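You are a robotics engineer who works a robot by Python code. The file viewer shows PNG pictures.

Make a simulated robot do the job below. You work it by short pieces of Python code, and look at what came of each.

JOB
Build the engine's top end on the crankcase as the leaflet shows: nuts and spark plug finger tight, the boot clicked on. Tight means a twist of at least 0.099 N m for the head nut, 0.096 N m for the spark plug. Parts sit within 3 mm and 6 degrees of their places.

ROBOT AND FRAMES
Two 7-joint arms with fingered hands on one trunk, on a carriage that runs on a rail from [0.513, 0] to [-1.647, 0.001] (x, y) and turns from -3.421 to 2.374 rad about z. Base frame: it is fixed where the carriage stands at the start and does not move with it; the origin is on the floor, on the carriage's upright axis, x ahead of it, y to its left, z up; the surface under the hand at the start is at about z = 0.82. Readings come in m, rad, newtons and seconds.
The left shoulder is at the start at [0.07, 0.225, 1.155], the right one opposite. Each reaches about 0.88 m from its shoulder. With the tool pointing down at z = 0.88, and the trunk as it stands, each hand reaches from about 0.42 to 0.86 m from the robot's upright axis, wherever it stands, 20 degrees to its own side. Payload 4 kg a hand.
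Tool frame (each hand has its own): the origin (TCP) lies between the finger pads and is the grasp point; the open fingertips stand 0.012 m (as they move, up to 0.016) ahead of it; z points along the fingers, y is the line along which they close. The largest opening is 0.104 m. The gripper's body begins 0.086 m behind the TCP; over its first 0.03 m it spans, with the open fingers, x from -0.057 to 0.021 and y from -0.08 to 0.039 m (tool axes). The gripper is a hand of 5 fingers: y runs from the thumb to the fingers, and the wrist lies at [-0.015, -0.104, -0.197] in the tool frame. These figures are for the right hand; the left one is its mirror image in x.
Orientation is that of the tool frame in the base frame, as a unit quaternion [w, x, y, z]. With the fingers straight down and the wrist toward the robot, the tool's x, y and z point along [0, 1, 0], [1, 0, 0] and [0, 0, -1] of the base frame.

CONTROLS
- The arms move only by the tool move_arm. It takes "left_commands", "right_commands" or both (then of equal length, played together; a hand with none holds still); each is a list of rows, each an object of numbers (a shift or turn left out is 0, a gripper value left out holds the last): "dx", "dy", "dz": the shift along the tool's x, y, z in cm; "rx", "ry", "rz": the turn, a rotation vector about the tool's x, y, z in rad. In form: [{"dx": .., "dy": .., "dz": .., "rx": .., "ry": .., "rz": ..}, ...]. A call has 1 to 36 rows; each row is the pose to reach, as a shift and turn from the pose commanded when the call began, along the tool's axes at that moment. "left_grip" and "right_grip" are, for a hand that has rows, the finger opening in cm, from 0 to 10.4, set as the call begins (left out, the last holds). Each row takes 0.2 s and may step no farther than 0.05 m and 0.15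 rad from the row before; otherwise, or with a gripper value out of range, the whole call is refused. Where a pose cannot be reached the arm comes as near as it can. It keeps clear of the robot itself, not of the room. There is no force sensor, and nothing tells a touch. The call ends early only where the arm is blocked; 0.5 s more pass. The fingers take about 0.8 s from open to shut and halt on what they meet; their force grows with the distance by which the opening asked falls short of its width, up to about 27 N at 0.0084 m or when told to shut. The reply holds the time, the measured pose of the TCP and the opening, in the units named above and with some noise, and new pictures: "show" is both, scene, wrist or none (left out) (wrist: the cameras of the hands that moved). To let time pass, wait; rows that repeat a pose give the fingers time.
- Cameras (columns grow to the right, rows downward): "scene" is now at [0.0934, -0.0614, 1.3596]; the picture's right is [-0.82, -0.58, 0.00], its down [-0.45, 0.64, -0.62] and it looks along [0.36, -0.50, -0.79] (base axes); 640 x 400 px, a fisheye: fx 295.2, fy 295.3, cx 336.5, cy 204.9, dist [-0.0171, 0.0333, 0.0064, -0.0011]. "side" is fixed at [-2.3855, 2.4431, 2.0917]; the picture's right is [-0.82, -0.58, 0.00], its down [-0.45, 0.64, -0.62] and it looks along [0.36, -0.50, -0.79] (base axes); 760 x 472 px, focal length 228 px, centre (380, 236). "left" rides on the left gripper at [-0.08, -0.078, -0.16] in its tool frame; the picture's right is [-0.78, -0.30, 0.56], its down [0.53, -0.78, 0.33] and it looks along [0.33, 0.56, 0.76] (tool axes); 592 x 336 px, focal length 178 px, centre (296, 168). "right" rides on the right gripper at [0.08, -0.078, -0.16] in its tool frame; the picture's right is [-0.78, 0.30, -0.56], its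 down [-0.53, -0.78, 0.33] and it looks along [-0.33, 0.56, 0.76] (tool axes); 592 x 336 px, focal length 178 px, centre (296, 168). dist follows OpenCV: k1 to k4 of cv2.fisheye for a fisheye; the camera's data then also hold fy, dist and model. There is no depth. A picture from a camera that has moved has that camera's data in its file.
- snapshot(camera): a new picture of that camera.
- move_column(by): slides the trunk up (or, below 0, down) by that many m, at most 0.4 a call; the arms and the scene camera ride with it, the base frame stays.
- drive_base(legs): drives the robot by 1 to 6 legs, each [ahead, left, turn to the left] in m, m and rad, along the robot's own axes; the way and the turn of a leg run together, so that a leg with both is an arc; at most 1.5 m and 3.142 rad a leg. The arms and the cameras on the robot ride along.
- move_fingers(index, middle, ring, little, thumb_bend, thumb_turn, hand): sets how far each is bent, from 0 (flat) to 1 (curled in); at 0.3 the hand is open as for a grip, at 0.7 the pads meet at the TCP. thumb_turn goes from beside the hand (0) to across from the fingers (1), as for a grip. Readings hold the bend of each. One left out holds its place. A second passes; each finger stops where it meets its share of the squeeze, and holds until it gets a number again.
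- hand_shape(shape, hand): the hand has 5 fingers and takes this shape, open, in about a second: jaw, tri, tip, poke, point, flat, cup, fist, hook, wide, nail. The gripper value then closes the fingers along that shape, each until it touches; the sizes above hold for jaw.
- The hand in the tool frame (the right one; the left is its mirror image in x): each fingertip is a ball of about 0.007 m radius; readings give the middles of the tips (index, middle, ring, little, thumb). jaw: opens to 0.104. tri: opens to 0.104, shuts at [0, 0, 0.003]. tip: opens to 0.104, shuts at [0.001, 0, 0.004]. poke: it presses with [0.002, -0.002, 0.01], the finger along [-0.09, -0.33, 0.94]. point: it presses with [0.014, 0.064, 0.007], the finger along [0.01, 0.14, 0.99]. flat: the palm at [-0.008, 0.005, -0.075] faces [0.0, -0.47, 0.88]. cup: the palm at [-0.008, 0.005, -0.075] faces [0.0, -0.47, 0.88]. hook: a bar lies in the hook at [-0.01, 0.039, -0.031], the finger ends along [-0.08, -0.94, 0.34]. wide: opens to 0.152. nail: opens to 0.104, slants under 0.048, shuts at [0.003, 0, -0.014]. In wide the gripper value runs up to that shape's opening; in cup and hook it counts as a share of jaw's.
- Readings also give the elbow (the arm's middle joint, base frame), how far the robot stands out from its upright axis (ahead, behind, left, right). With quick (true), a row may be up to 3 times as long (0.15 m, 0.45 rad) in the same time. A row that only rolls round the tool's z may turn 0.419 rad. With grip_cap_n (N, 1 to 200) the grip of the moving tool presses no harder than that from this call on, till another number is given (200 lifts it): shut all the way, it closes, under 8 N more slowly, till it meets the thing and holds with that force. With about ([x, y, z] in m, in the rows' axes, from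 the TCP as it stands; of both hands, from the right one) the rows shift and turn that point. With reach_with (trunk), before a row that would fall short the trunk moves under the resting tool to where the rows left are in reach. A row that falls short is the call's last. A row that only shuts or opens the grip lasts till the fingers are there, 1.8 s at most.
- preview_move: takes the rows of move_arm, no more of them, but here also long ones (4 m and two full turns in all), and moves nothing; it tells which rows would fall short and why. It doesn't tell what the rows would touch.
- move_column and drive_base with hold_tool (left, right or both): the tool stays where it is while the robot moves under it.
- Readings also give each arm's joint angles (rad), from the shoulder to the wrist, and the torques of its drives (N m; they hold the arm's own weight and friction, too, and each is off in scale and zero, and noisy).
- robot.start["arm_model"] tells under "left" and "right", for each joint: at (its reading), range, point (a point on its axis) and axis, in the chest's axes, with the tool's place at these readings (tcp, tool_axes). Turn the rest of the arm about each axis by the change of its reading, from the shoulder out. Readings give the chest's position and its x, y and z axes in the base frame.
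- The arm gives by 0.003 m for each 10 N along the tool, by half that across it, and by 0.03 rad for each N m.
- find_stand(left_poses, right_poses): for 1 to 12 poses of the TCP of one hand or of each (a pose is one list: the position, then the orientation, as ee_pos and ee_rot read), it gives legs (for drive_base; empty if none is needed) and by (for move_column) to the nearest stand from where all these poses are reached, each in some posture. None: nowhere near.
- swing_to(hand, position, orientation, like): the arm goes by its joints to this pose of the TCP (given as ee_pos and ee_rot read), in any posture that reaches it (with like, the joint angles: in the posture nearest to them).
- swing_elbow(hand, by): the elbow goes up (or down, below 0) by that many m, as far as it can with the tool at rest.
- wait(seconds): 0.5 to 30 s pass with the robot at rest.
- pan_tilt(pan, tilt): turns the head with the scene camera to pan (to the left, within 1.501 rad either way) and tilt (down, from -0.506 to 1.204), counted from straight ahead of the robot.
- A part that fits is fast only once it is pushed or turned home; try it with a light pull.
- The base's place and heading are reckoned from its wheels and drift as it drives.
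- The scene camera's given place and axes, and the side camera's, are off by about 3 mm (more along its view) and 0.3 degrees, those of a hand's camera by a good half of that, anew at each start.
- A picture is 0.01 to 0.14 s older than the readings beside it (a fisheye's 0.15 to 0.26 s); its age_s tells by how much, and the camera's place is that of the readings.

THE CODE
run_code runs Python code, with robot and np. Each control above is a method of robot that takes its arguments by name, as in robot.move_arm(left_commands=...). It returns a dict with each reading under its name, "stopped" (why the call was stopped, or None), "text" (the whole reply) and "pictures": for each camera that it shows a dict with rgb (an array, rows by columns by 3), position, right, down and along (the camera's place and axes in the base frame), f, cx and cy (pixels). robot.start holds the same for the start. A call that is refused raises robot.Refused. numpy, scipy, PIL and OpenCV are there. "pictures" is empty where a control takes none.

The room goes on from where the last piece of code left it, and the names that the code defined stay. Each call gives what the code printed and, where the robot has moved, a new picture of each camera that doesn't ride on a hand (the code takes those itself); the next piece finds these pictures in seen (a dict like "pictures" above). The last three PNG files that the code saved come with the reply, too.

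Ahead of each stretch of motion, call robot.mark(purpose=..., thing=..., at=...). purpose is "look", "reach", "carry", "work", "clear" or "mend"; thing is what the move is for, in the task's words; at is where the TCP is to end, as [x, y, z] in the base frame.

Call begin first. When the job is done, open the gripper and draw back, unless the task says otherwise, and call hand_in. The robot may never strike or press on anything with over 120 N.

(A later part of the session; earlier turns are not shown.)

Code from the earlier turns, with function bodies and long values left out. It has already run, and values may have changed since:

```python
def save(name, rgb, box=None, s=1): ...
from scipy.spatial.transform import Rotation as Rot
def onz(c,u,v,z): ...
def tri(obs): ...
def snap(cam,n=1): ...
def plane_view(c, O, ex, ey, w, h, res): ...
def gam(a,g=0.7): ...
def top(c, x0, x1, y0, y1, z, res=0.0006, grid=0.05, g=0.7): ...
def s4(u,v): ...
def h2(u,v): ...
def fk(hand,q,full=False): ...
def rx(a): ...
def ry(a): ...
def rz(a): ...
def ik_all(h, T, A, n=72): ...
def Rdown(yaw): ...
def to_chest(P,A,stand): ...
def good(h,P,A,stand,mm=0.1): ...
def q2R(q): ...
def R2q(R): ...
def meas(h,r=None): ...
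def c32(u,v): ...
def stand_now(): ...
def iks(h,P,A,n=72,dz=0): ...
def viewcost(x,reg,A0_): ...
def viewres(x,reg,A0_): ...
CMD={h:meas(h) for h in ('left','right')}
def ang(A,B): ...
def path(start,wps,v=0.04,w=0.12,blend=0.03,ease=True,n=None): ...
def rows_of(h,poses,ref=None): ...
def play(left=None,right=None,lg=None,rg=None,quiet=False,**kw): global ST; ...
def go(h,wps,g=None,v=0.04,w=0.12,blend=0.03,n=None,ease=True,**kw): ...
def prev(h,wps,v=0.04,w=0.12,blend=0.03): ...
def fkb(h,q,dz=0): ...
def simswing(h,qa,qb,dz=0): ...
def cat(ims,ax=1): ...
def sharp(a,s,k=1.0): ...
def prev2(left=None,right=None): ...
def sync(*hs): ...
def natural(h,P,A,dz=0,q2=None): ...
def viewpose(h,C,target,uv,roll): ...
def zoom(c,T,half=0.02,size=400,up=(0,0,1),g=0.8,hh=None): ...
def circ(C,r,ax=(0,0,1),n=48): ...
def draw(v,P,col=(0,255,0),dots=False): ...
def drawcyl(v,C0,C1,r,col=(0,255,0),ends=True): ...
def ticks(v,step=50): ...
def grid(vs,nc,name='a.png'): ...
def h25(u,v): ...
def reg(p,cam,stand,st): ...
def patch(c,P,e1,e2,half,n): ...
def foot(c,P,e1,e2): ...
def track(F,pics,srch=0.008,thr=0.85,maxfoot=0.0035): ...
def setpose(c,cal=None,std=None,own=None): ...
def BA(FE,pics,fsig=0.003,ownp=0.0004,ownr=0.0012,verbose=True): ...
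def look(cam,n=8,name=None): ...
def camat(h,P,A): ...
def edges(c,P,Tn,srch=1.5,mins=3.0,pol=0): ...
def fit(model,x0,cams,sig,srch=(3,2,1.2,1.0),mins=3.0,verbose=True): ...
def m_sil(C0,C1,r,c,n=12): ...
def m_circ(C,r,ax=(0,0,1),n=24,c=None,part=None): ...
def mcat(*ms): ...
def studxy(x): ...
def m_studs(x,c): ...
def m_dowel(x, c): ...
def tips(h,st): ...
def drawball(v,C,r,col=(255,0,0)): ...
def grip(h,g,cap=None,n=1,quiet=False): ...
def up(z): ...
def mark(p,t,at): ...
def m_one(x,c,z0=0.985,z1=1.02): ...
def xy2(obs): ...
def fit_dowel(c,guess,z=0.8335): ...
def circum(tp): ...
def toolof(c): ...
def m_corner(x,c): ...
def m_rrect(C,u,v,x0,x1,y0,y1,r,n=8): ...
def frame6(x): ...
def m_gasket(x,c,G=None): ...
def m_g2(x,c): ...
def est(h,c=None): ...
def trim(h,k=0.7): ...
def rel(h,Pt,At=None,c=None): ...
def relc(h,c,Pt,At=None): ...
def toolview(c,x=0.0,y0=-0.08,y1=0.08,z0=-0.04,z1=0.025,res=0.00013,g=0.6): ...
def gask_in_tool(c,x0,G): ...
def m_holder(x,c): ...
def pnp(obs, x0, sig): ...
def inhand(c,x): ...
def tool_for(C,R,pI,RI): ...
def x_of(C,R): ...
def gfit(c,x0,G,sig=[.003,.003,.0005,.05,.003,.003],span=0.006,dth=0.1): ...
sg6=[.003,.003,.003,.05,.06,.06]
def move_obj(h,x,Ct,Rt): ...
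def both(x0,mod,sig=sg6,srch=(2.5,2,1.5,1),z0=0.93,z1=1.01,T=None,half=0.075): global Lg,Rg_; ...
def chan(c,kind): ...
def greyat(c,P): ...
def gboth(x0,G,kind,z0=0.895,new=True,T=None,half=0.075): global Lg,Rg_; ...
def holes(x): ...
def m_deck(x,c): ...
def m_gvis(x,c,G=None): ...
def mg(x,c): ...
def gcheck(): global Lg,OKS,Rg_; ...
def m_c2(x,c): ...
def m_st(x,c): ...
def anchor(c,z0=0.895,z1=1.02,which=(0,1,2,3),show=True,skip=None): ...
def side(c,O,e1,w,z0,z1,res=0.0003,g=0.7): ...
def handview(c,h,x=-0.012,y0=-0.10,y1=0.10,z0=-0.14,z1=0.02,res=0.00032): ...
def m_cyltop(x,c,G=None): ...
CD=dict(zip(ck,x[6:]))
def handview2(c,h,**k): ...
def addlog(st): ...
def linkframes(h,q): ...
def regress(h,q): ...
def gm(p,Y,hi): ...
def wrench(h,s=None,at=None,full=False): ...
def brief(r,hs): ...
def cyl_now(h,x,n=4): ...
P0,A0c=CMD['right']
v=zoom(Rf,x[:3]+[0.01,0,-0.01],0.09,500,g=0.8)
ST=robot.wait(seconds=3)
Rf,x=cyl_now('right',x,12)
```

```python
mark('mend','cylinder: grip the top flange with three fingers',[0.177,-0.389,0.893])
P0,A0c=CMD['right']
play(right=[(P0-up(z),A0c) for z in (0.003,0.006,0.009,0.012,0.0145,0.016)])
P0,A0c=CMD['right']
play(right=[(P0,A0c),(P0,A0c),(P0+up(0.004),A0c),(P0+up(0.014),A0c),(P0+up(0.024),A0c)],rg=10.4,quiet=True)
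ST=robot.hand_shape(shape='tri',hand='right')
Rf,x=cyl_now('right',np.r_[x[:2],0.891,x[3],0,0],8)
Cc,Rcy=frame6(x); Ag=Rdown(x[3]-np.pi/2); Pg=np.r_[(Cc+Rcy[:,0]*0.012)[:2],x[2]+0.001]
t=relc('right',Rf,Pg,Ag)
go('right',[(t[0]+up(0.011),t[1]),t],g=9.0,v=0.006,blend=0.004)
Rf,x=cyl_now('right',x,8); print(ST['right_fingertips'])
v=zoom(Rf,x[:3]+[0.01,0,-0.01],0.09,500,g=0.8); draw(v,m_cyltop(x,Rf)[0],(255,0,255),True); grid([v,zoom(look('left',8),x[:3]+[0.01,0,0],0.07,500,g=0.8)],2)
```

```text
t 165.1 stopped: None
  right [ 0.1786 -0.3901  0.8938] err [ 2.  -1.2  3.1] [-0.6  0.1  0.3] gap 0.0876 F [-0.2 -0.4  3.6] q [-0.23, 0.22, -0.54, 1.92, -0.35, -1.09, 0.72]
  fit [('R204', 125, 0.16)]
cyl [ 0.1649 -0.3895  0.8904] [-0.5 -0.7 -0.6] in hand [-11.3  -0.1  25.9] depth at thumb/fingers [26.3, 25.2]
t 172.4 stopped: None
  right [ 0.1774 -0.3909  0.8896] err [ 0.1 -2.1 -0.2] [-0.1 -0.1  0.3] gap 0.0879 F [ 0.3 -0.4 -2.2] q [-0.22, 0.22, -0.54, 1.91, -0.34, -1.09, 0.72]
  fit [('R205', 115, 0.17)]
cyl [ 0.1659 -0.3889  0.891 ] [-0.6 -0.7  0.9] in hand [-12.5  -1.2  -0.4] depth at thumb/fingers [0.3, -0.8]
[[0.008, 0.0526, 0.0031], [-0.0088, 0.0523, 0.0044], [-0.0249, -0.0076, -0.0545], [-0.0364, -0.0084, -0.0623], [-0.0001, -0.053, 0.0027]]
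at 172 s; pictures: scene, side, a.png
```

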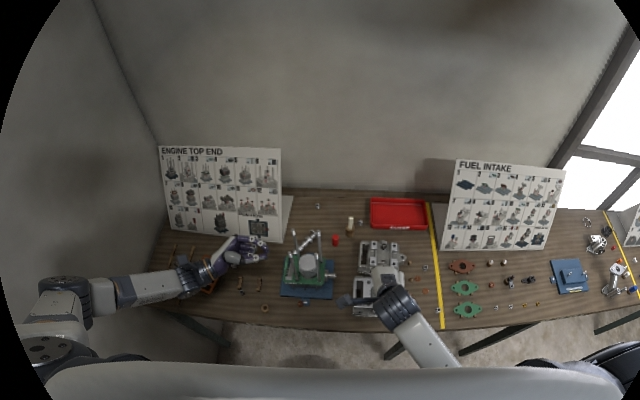

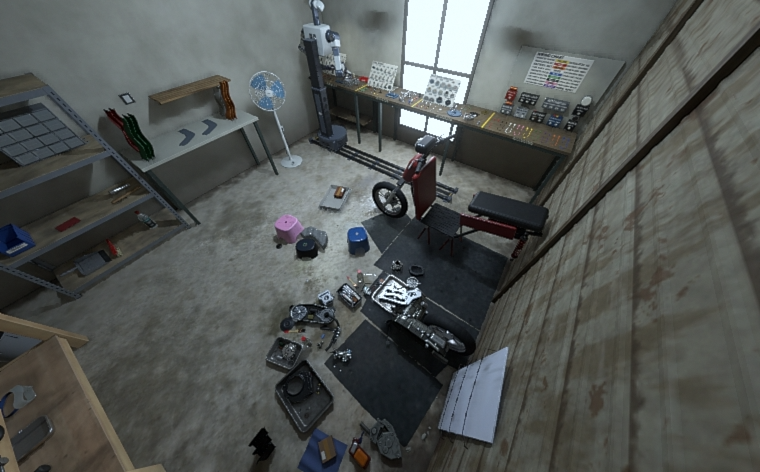

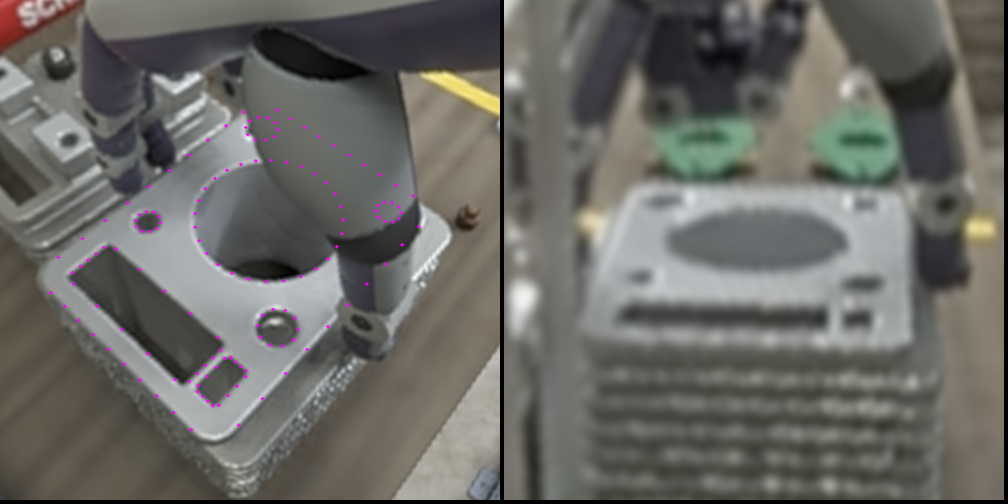

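```python
P0,A0c=CMD['right']; P0=P0+[0,0.001,0.0003]
play(right=[(P0,A0c)]*5,rg=0,grip_cap_n=200); print(ST['right_fingertips'])
mark('carry','cylinder',[0.369,-0.4495,0.99])
play(right=[(P0+up(z),A0c) for z in (0.002,0.005,0.009,0.013,0.017)])
Rf,x=cyl_now('right',x+np.r_[0,0,0.012,0,0,0],8); print(ST['right_fingertips'])
ST=robot.wait(seconds=1.5); brief(ST,['right'])
Rf,x=cyl_now('right',x,8); print(ST['right_fingertips'])
v=zoom(Rf,x[:3]+[0.01,0,-0.01],0.09,500,g=0.8); draw(v,m_cyltop(x,Rf)[0],(255,0,255),True); grid([v,zoom(look('left',8),x[:3]+[0.01,0,0],0.07,500,g=0.8)],2)
```

```text
t 173.8 stopped: None
  right [ 0.1788 -0.3897  0.891 ] err [ 1.5 -1.9  0.9] [-0.4  0.1  0.3] gap 0.0786 F [ 0.2 -1.  -3.8] q [-0.23, 0.22, -0.54, 1.91, -0.35, -1.09, 0.72]
[[0.008, 0.0466, 0.0039], [-0.0092, 0.0494, 0.0041], [-0.0251, -0.0086, -0.0619], [-0.0365, -0.0087, -0.067], [0.0002, -0.0467, 0.0034]]
t 175.3 stopped: None
  right [ 0.1789 -0.3898  0.9066] err [ 1.6 -2.  -0.5] [ 0.  -0.1  0.3] gap 0.0754 F [-0.   0.1 11.4] q [-0.23, 0.22, -0.54, 1.96, -0.33, -1.14, 0.7]
  fit [('R207', 120, 0.13)]
cyl [ 0.1647 -0.3884  0.9038] [-1.2  1.  -4.7] in hand [-12.    1.3   3.2] depth at thumb/fingers [1.6, 2.8]
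[[0.0083, 0.0467, 0.0036], [-0.0093, 0.046, 0.0039], [-0.0252, -0.004, -0.0659], [-0.0368, -0.006, -0.071], [0.0007, -0.0445, 0.0026]]
t 176.8 stopped: None
  right [ 0.1791 -0.3899  0.9064] err [ 1.8 -2.1 -0.7] [ 0.  -0.1  0.3] gap 0.0752 F [-0.3  0.9 12.4] q [-0.23, 0.22, -0.54, 1.96, -0.33, -1.14, 0.7]
  fit [('R208', 122, 0.14)]
cyl [ 0.1648 -0.3885  0.9038] [-0.9  0.8 -4.6] in hand [-12.    1.3   3. ] depth at thumb/fingers [1.6, 2.5]
[[0.0083, 0.0467, 0.0036], [-0.0093, 0.046, 0.0039], [-0.0252, -0.004, -0.0659], [-0.0368, -0.006, -0.071], [0.0007, -0.0445, 0.0026]]
at 177 s; pictures: scene, side, a.png
```

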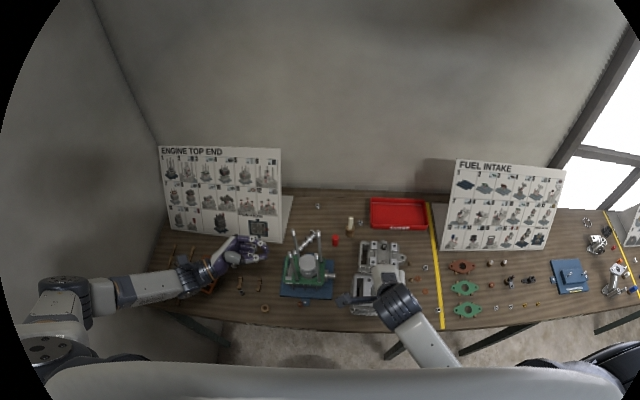

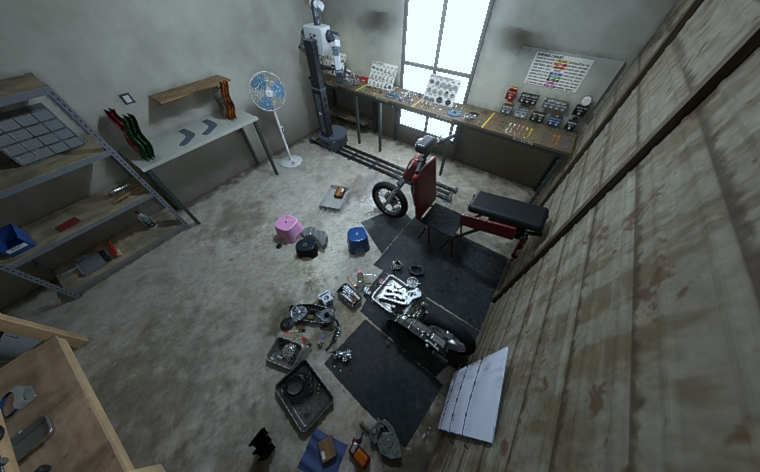

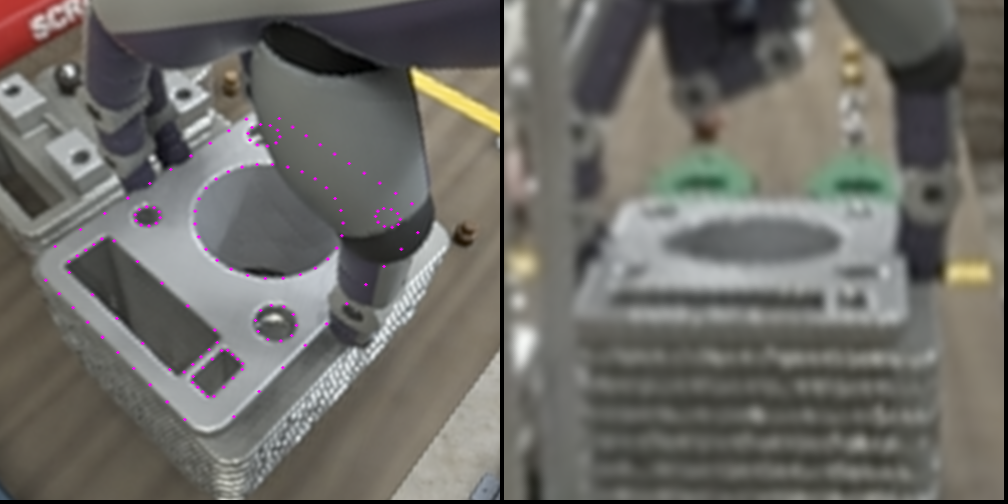

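```python
import inspect
Rn,x=cyl_now('right',x)
Ln=look('left'); Sn=look('scene')
save('a.png',gam(Rn['rgb']),s=2); save('b.png',gam(Ln['rgb']),s=2); save('c.png',gam(Sn['rgb']),s=2)
print(wrench('right',full=True))
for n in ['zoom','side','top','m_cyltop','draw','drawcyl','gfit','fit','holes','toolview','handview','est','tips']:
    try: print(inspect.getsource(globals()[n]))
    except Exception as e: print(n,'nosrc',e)
print(CD)
```

```text
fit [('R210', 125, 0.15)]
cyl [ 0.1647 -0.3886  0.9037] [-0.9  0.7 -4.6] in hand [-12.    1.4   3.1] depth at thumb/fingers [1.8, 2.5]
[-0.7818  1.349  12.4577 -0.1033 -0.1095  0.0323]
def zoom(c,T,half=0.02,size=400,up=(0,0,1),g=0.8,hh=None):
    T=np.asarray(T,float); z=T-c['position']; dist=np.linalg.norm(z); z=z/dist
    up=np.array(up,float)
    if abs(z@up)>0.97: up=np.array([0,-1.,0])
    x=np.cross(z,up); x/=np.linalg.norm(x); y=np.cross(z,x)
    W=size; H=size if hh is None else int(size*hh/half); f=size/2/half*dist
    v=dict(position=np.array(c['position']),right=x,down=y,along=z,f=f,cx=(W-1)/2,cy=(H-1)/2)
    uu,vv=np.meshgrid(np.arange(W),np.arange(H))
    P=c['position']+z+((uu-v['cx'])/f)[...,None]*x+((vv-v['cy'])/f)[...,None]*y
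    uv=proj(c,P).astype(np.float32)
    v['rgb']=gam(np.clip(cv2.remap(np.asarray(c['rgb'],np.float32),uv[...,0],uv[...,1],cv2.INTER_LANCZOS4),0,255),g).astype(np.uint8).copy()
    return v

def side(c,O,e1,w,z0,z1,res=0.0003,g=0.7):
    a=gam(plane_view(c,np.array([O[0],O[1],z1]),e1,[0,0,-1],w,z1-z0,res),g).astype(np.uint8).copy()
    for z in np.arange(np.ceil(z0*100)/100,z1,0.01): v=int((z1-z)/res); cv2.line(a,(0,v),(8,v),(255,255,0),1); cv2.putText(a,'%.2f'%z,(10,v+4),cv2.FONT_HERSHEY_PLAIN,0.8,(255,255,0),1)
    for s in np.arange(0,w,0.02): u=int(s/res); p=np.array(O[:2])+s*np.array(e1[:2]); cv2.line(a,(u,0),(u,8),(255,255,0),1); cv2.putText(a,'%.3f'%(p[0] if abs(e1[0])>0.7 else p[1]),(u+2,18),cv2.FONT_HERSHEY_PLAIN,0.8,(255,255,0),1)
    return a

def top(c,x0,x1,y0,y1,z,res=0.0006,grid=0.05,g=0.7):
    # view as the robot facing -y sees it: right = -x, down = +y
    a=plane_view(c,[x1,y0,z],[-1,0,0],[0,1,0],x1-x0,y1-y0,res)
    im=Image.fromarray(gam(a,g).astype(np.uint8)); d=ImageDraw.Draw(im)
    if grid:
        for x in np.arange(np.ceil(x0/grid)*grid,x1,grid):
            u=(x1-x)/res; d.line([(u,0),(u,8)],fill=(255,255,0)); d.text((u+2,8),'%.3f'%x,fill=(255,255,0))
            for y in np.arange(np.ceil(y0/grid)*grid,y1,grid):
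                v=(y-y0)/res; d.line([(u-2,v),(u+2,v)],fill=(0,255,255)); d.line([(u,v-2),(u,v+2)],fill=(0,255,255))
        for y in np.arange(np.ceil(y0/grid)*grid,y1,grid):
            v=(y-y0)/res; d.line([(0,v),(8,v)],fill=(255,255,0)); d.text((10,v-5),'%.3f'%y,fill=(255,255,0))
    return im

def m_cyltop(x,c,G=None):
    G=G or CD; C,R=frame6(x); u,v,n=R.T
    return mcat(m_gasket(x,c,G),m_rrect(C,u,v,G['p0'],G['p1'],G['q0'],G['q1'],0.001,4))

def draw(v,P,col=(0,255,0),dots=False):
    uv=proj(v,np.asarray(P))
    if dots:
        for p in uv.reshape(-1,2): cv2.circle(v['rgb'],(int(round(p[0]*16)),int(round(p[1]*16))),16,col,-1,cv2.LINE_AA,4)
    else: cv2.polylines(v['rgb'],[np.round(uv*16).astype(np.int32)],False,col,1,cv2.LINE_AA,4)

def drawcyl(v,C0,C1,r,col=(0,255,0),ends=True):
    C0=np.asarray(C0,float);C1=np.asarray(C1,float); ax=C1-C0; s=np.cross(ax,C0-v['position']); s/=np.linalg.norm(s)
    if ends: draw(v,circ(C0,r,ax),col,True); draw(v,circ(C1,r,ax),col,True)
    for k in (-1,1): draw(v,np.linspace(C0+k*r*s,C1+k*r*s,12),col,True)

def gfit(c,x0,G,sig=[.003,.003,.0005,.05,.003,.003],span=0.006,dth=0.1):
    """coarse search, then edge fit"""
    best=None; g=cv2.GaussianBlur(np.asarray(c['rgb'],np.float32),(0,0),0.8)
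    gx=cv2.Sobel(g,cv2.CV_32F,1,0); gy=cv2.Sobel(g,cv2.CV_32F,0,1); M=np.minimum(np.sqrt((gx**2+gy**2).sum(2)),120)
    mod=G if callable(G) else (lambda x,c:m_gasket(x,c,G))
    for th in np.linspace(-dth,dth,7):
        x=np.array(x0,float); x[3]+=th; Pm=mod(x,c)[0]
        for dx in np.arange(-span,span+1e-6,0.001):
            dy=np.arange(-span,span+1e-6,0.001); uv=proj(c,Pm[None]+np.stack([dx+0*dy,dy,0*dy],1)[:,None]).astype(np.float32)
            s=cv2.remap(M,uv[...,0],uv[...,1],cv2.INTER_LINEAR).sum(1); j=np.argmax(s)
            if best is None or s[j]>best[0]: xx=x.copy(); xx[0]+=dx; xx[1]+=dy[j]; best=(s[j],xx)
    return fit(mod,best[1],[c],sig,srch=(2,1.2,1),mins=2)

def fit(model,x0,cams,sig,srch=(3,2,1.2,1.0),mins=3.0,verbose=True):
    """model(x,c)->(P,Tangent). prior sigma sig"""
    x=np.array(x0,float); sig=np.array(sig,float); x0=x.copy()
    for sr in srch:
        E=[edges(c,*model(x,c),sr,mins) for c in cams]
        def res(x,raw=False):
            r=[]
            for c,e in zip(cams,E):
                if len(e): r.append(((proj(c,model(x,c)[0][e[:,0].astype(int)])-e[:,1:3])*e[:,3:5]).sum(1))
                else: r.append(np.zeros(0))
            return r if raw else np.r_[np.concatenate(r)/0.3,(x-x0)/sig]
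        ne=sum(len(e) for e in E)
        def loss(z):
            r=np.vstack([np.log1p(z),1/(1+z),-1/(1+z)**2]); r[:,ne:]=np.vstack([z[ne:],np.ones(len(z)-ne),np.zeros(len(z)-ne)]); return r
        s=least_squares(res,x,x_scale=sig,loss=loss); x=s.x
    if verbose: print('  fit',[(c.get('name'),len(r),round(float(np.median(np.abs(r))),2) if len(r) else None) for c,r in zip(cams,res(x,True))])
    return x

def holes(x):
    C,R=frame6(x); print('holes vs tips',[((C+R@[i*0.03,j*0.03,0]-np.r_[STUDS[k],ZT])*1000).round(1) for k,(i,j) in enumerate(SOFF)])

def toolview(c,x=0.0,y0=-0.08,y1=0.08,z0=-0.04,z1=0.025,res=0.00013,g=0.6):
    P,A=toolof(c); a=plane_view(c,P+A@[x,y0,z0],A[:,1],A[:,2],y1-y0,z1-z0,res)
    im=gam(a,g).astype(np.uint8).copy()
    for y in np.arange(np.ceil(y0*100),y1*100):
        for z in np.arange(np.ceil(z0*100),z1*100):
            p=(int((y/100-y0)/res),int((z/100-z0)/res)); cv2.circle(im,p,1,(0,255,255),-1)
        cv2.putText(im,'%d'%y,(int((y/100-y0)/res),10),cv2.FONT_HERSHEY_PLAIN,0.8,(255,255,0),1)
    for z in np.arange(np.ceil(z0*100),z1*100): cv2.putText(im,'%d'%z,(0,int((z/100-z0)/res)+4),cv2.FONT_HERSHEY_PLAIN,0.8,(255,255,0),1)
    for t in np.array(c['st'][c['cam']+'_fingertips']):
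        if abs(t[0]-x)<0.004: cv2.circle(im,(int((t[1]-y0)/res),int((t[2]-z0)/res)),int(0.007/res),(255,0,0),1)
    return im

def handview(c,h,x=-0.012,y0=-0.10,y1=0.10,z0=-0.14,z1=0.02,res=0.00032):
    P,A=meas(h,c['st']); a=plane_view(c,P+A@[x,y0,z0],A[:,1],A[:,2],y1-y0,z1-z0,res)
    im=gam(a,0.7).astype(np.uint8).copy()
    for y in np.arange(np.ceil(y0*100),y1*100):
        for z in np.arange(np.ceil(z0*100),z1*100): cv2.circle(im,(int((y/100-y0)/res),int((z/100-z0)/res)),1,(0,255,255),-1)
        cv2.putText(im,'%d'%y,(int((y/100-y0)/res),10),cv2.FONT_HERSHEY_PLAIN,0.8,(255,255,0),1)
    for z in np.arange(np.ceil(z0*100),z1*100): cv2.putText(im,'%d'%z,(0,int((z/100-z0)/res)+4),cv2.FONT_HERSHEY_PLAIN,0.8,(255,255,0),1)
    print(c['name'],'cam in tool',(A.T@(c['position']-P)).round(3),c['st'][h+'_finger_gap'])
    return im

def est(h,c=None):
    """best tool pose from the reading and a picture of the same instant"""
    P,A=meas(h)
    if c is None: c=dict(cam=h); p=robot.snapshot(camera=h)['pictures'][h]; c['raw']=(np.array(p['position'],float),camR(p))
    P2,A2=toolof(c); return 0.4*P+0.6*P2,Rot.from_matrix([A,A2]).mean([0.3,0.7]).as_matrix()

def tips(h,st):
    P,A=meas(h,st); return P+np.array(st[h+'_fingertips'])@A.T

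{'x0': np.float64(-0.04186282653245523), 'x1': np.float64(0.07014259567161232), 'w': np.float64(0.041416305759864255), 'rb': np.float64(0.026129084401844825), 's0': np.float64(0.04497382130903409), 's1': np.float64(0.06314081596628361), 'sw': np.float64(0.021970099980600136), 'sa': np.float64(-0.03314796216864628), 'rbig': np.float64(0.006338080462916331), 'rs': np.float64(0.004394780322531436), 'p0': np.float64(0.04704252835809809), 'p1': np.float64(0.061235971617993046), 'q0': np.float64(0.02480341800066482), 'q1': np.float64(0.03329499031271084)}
at 177 s; pictures: a.png, b.png, c.png
```

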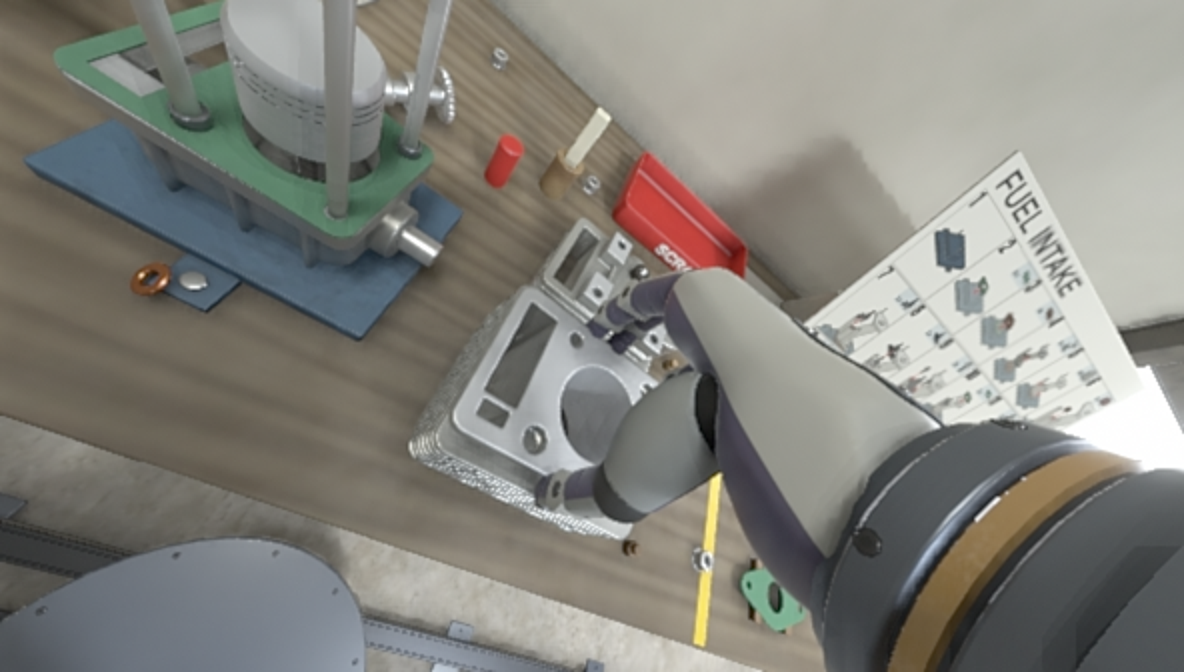

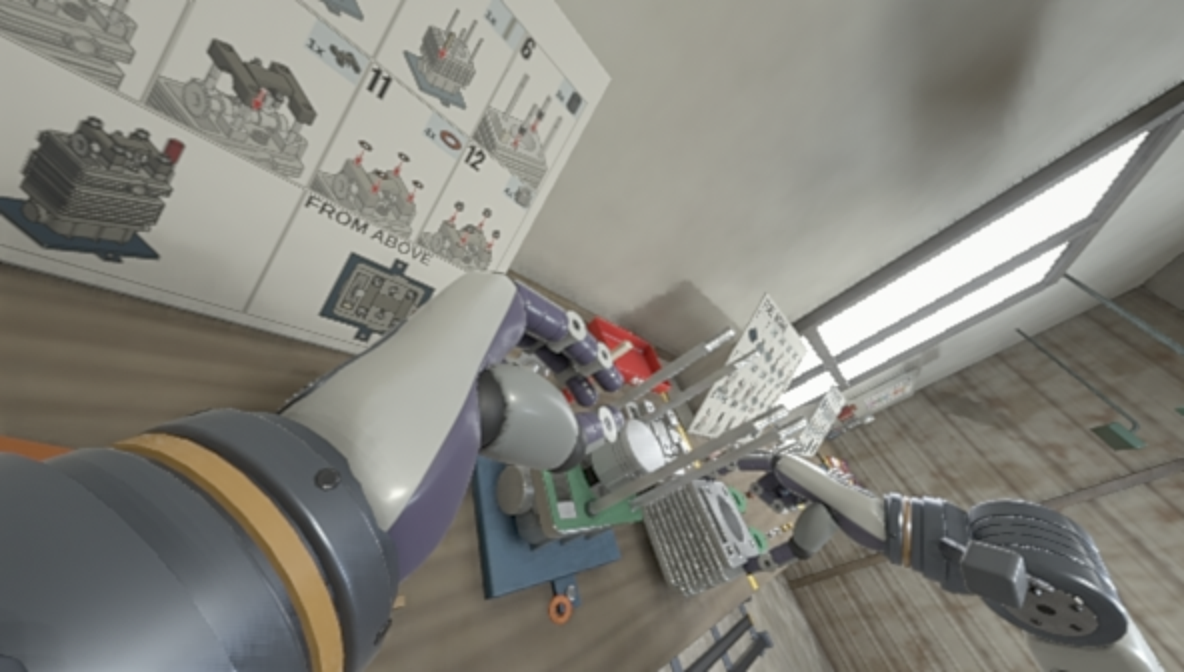

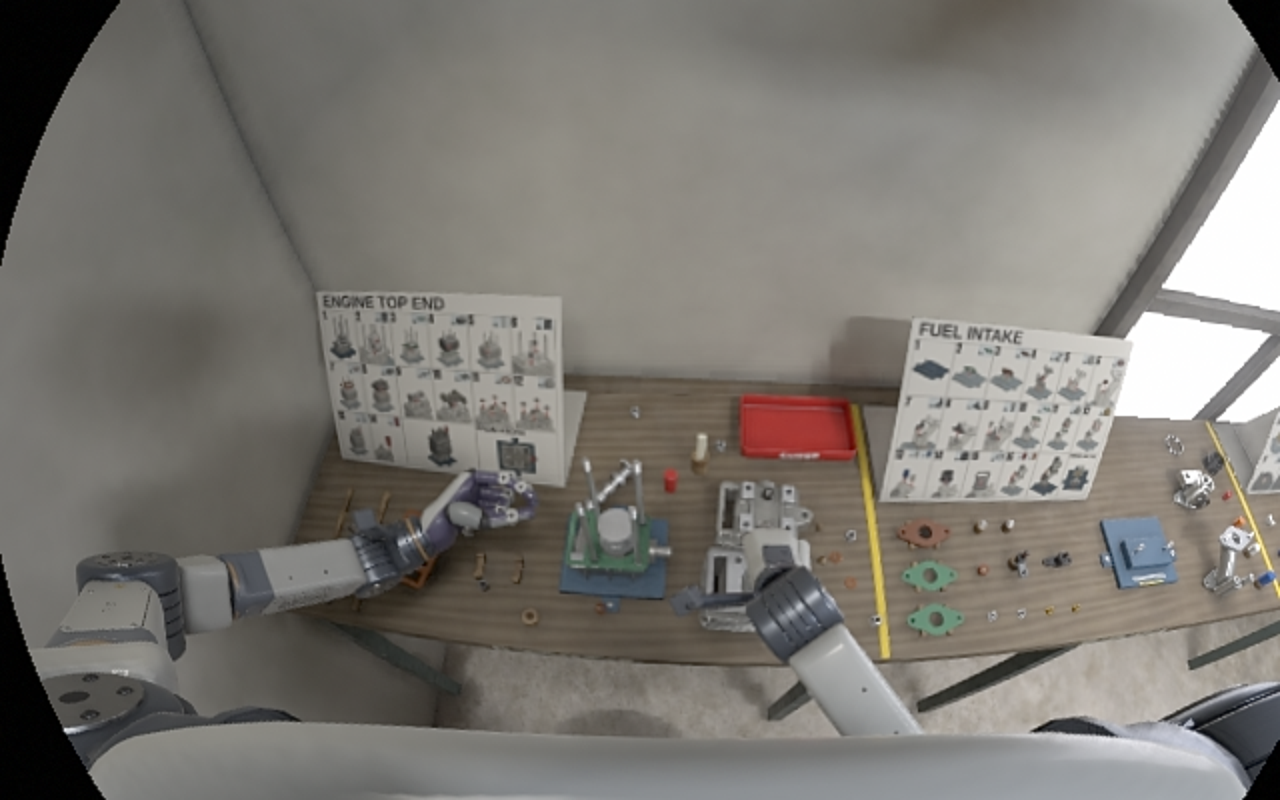

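```python
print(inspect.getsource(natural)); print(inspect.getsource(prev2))
I3=np.eye(3)
W=[move_obj('right',x,c,I3) for c in ([0.167,-0.393,0.955],[0.185,-0.435,1.02],[0.228,-0.4495,1.125],[0.3568,-0.4495,1.128])]
for w_ in W: print(w_[0], natural('right',*w_))
print(ST['right_joint angles'], ST['chest position'] if 'chest position' in ST else [k for k in ST.keys()])
```

```text
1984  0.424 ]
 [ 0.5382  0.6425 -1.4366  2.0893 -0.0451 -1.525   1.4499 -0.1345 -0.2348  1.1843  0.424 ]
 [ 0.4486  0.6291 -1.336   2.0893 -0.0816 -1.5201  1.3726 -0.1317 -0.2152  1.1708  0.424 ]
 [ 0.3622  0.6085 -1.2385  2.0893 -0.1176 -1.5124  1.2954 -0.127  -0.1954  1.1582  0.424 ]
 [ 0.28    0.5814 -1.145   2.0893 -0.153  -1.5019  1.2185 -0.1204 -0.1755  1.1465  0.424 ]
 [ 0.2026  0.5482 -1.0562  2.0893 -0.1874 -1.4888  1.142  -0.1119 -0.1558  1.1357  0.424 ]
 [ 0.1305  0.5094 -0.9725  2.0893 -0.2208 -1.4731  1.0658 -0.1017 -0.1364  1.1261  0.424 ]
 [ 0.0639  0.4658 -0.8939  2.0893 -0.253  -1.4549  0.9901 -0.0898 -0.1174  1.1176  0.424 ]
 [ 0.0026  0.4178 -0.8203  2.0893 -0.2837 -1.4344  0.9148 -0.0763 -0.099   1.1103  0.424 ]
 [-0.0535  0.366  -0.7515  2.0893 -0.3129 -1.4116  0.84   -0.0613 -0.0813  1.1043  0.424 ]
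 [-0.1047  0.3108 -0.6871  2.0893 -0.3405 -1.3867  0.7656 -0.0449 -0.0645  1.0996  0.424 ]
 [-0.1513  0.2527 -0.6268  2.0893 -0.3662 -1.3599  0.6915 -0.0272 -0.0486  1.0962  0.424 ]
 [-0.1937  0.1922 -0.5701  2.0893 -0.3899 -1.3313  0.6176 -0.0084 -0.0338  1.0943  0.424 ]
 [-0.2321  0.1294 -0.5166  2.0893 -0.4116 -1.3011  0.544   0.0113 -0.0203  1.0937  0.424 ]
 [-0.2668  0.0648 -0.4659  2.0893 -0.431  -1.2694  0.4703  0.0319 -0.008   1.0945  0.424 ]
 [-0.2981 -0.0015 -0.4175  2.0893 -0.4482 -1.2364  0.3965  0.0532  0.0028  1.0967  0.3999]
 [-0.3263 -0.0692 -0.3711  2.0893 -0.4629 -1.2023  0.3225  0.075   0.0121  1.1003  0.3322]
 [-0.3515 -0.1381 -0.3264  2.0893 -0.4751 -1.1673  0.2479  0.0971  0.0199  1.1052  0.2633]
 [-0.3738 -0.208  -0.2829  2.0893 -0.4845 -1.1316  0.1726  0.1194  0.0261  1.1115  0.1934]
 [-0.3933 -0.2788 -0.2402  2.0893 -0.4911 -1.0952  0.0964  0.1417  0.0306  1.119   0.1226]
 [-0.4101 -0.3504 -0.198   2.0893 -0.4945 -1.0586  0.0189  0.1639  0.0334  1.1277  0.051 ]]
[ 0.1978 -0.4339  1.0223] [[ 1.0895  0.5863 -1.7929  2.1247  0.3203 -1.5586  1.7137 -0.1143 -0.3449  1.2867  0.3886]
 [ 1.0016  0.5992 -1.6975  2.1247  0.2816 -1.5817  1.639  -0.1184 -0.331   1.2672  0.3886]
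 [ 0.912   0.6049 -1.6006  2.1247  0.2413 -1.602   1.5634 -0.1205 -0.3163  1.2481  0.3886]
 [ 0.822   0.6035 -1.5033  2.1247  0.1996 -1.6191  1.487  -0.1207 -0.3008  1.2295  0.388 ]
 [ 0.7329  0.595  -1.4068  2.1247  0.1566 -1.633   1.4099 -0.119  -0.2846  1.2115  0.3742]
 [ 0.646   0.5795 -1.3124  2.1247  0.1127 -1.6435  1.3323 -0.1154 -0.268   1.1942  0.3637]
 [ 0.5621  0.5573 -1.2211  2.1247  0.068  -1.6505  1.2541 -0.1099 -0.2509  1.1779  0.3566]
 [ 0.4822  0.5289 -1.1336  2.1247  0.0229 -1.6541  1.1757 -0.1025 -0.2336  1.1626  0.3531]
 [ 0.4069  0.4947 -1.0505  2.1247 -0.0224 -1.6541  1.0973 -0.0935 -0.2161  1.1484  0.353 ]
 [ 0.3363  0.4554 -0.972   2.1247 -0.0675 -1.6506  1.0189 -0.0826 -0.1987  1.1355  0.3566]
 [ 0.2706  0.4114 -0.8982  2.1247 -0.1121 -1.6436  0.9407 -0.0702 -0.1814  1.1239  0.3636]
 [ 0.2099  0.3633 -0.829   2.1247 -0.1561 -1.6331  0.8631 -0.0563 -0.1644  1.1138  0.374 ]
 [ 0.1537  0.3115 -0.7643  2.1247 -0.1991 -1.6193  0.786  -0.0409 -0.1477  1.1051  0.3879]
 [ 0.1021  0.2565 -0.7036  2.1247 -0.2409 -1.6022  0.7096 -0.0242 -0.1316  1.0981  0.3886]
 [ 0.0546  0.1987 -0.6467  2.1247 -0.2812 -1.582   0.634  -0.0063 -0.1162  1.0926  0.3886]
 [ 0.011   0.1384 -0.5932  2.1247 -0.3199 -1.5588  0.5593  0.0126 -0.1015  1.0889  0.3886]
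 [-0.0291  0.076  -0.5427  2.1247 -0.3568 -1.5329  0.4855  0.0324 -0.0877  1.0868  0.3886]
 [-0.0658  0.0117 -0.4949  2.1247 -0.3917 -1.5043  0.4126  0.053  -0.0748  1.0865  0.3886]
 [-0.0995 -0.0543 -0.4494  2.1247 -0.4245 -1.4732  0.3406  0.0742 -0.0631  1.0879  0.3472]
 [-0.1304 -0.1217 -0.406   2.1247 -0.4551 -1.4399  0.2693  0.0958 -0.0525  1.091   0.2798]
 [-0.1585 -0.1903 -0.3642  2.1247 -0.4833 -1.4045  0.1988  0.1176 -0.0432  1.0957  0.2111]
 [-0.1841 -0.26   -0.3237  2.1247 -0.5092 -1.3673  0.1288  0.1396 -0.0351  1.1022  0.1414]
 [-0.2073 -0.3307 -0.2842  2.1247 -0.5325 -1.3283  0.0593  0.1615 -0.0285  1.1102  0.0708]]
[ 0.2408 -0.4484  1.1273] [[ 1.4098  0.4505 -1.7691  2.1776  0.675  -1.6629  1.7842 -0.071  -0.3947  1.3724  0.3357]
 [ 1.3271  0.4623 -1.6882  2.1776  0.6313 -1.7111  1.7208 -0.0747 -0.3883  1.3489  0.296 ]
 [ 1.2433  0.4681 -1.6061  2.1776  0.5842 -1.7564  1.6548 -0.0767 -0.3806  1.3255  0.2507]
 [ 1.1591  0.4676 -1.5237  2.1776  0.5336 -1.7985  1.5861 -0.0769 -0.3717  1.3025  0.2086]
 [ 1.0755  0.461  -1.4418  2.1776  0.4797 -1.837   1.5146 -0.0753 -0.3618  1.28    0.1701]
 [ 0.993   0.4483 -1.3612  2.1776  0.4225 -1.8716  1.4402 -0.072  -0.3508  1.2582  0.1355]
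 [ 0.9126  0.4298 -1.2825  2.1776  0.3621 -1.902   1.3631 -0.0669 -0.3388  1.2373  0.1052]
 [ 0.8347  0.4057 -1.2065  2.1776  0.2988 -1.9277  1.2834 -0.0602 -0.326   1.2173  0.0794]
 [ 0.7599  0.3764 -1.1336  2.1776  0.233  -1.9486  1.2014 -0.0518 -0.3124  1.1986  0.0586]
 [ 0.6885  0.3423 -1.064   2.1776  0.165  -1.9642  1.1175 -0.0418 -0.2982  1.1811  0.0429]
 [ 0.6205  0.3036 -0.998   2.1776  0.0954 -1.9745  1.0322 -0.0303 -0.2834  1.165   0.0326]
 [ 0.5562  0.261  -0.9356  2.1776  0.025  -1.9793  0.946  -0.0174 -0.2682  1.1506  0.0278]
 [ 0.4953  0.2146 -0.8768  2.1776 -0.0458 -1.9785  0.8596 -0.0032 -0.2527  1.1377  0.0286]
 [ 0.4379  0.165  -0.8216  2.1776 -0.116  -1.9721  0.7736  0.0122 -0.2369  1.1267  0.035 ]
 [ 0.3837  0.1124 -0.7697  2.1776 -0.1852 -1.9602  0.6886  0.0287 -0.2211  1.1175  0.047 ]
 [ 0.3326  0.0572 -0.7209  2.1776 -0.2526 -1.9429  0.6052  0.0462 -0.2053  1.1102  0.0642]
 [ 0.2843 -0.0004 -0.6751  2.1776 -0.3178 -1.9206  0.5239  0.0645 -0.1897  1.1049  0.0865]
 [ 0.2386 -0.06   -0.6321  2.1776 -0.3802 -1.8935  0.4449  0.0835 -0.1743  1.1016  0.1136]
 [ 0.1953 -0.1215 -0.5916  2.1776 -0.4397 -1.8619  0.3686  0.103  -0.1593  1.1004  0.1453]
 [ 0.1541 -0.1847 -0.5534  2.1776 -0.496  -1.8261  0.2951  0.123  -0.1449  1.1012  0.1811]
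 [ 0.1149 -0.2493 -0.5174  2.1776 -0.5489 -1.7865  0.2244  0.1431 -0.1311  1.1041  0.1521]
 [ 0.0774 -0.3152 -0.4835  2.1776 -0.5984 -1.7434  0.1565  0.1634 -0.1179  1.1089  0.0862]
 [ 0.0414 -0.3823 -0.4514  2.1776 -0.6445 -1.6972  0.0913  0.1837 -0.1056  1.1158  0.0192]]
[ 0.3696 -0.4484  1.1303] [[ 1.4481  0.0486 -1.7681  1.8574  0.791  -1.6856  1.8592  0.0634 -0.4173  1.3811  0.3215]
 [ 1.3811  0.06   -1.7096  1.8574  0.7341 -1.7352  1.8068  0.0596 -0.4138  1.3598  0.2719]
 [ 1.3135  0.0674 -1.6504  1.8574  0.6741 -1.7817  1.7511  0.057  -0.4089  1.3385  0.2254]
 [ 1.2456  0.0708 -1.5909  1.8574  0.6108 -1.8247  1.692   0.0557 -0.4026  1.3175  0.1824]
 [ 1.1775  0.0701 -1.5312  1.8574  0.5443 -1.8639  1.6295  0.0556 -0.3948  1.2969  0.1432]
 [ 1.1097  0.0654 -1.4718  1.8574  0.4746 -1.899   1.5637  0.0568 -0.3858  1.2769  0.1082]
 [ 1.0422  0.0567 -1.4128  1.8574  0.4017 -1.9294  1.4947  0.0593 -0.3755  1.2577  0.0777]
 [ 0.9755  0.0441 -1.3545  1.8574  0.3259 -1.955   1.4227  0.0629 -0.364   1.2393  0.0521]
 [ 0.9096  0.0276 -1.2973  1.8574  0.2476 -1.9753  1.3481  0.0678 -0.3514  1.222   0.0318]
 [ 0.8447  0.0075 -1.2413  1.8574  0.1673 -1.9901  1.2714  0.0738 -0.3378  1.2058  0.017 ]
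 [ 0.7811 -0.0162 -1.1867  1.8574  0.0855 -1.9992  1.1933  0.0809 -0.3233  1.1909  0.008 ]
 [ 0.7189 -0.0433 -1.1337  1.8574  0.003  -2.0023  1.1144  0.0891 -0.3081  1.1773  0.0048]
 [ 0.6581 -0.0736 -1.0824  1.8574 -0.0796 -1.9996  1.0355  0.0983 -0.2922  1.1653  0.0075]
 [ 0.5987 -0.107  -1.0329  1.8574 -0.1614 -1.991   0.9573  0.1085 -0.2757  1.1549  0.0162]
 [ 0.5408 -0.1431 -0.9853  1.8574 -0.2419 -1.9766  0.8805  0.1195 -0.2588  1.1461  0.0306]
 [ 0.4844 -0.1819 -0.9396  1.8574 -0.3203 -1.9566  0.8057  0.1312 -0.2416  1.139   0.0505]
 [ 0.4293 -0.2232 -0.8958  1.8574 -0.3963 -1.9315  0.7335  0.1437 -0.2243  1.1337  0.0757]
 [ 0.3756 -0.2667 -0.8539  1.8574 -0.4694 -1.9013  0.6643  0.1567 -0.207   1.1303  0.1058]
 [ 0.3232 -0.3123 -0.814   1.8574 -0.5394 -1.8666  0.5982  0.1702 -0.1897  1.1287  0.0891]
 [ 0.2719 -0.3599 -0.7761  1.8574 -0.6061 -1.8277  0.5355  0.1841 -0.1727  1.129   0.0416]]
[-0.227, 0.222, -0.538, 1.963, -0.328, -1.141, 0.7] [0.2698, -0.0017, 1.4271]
at 177 s; pictures: none, as the robot has not moved
```

```python
mark('carry','cylinder',[0.369,-0.448,1.13])
r=go('right',W[:2],v=0.016,w=0.03,blend=0.03)
x1=x_of(*[ (lambda P,A,p,R:(P+A@p,A@R))(*meas('right'),*inhand(Rn,x)) ][0])
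R1,x1=cyl_now('right',x1)
print(wrench('right',full=True), ST['right_finger_gap'])
save('a.png',gam(R1['rgb']),s=2)
```

```text
t 179.7 stopped: None
  right [ 0.1985 -0.4341  1.0219] err [ 0.7 -0.2 -0.4] [-0.1 -0.1 -0. ] gap 0.0752 F [-0.3  0.3 11.3] q [0.06, 0.2, -0.65, 2.12, -0.28, -1.58, 0.64]
  fit [('R213', 124, 0.14)]
cyl [ 0.1857 -0.4348  1.019 ] [-0.1 -0.1 -1.7] in hand [-11.9   1.4   3.7] depth at thumb/fingers [2.1, 2.8]
[-1.8536  2.5377 10.6722 -0.5971 -0.3001  0.1664] 0.0752
at 180 s; pictures: scene, side, a.png
```

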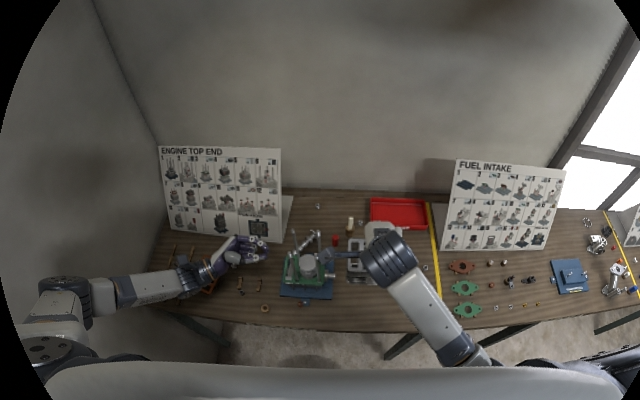

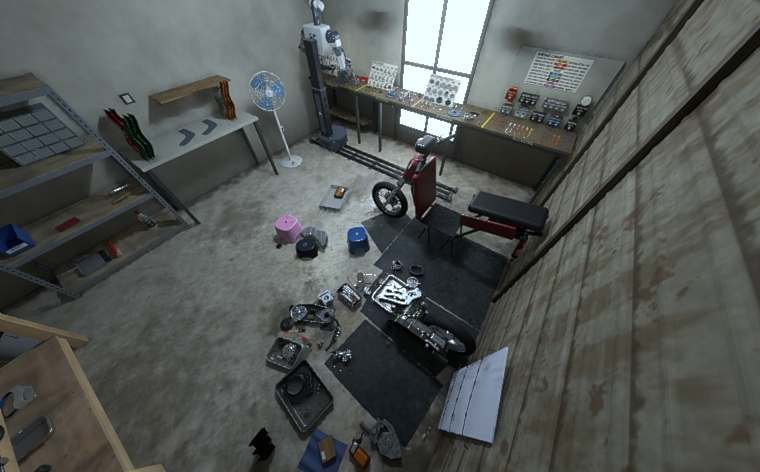

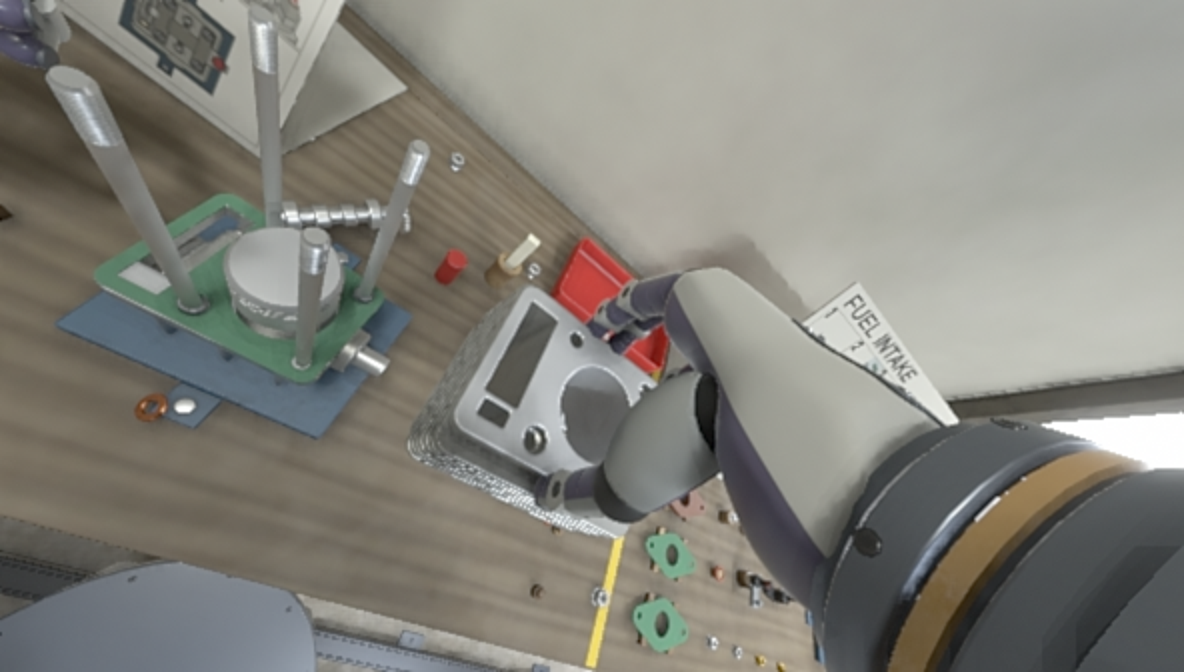

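```python
Rov=ry(np.radians(0.5))
W2=[move_obj('right',x1,c,Rov) for c in ([0.226,-0.4495,1.120],[0.3568,-0.4495,1.123])]
W2=[move_obj('right',x1,[0.226,-0.4495,1.127],Rov),move_obj('right',x1,[0.30,-0.4495,1.127],Rov),move_obj('right',x1,[0.3568,-0.4495,1.123],Rov)]
r=go('right',W2,v=0.02,w=0.03,blend=0.018)
def carried(h,c0,x0):
    P,A=meas(h); p,R=inhand(c0,x0); return x_of(P+A@p,A@R)
x2=carried('right',R1,x1)
R2,x2=cyl_now('right',x2,8)
L2=look('left')
print(wrench('right',full=True), ST['right_finger_gap'])
save('a.png',gam(R2['rgb']),s=2); save('b.png',gam(L2['rgb']),s=2)
```

```text
t 183.2 stopped: None
  right [ 0.3699 -0.449   1.1298] err [ 0.8 -0.3  3.9] [-0.5 -0.   0.2] gap 0.0307 F [-0.  -0.6 -1.6] q [0.64, -0.1, -1.07, 1.83, -0.13, -2.0, 0.98]
  fit [('R214', 96, 0.33)]
cyl [ 0.361  -0.4493  1.1294] [ 1.  -1.1 -0.4] in hand [-7.1  0.8 -1.2] depth at thumb/fingers [-2.4, -3.0]
[-1.5972  0.9239 -2.2421 -0.4167 -0.2972  0.1451] 0.0307
at 184 s; pictures: scene, side, a.png, b.png
```

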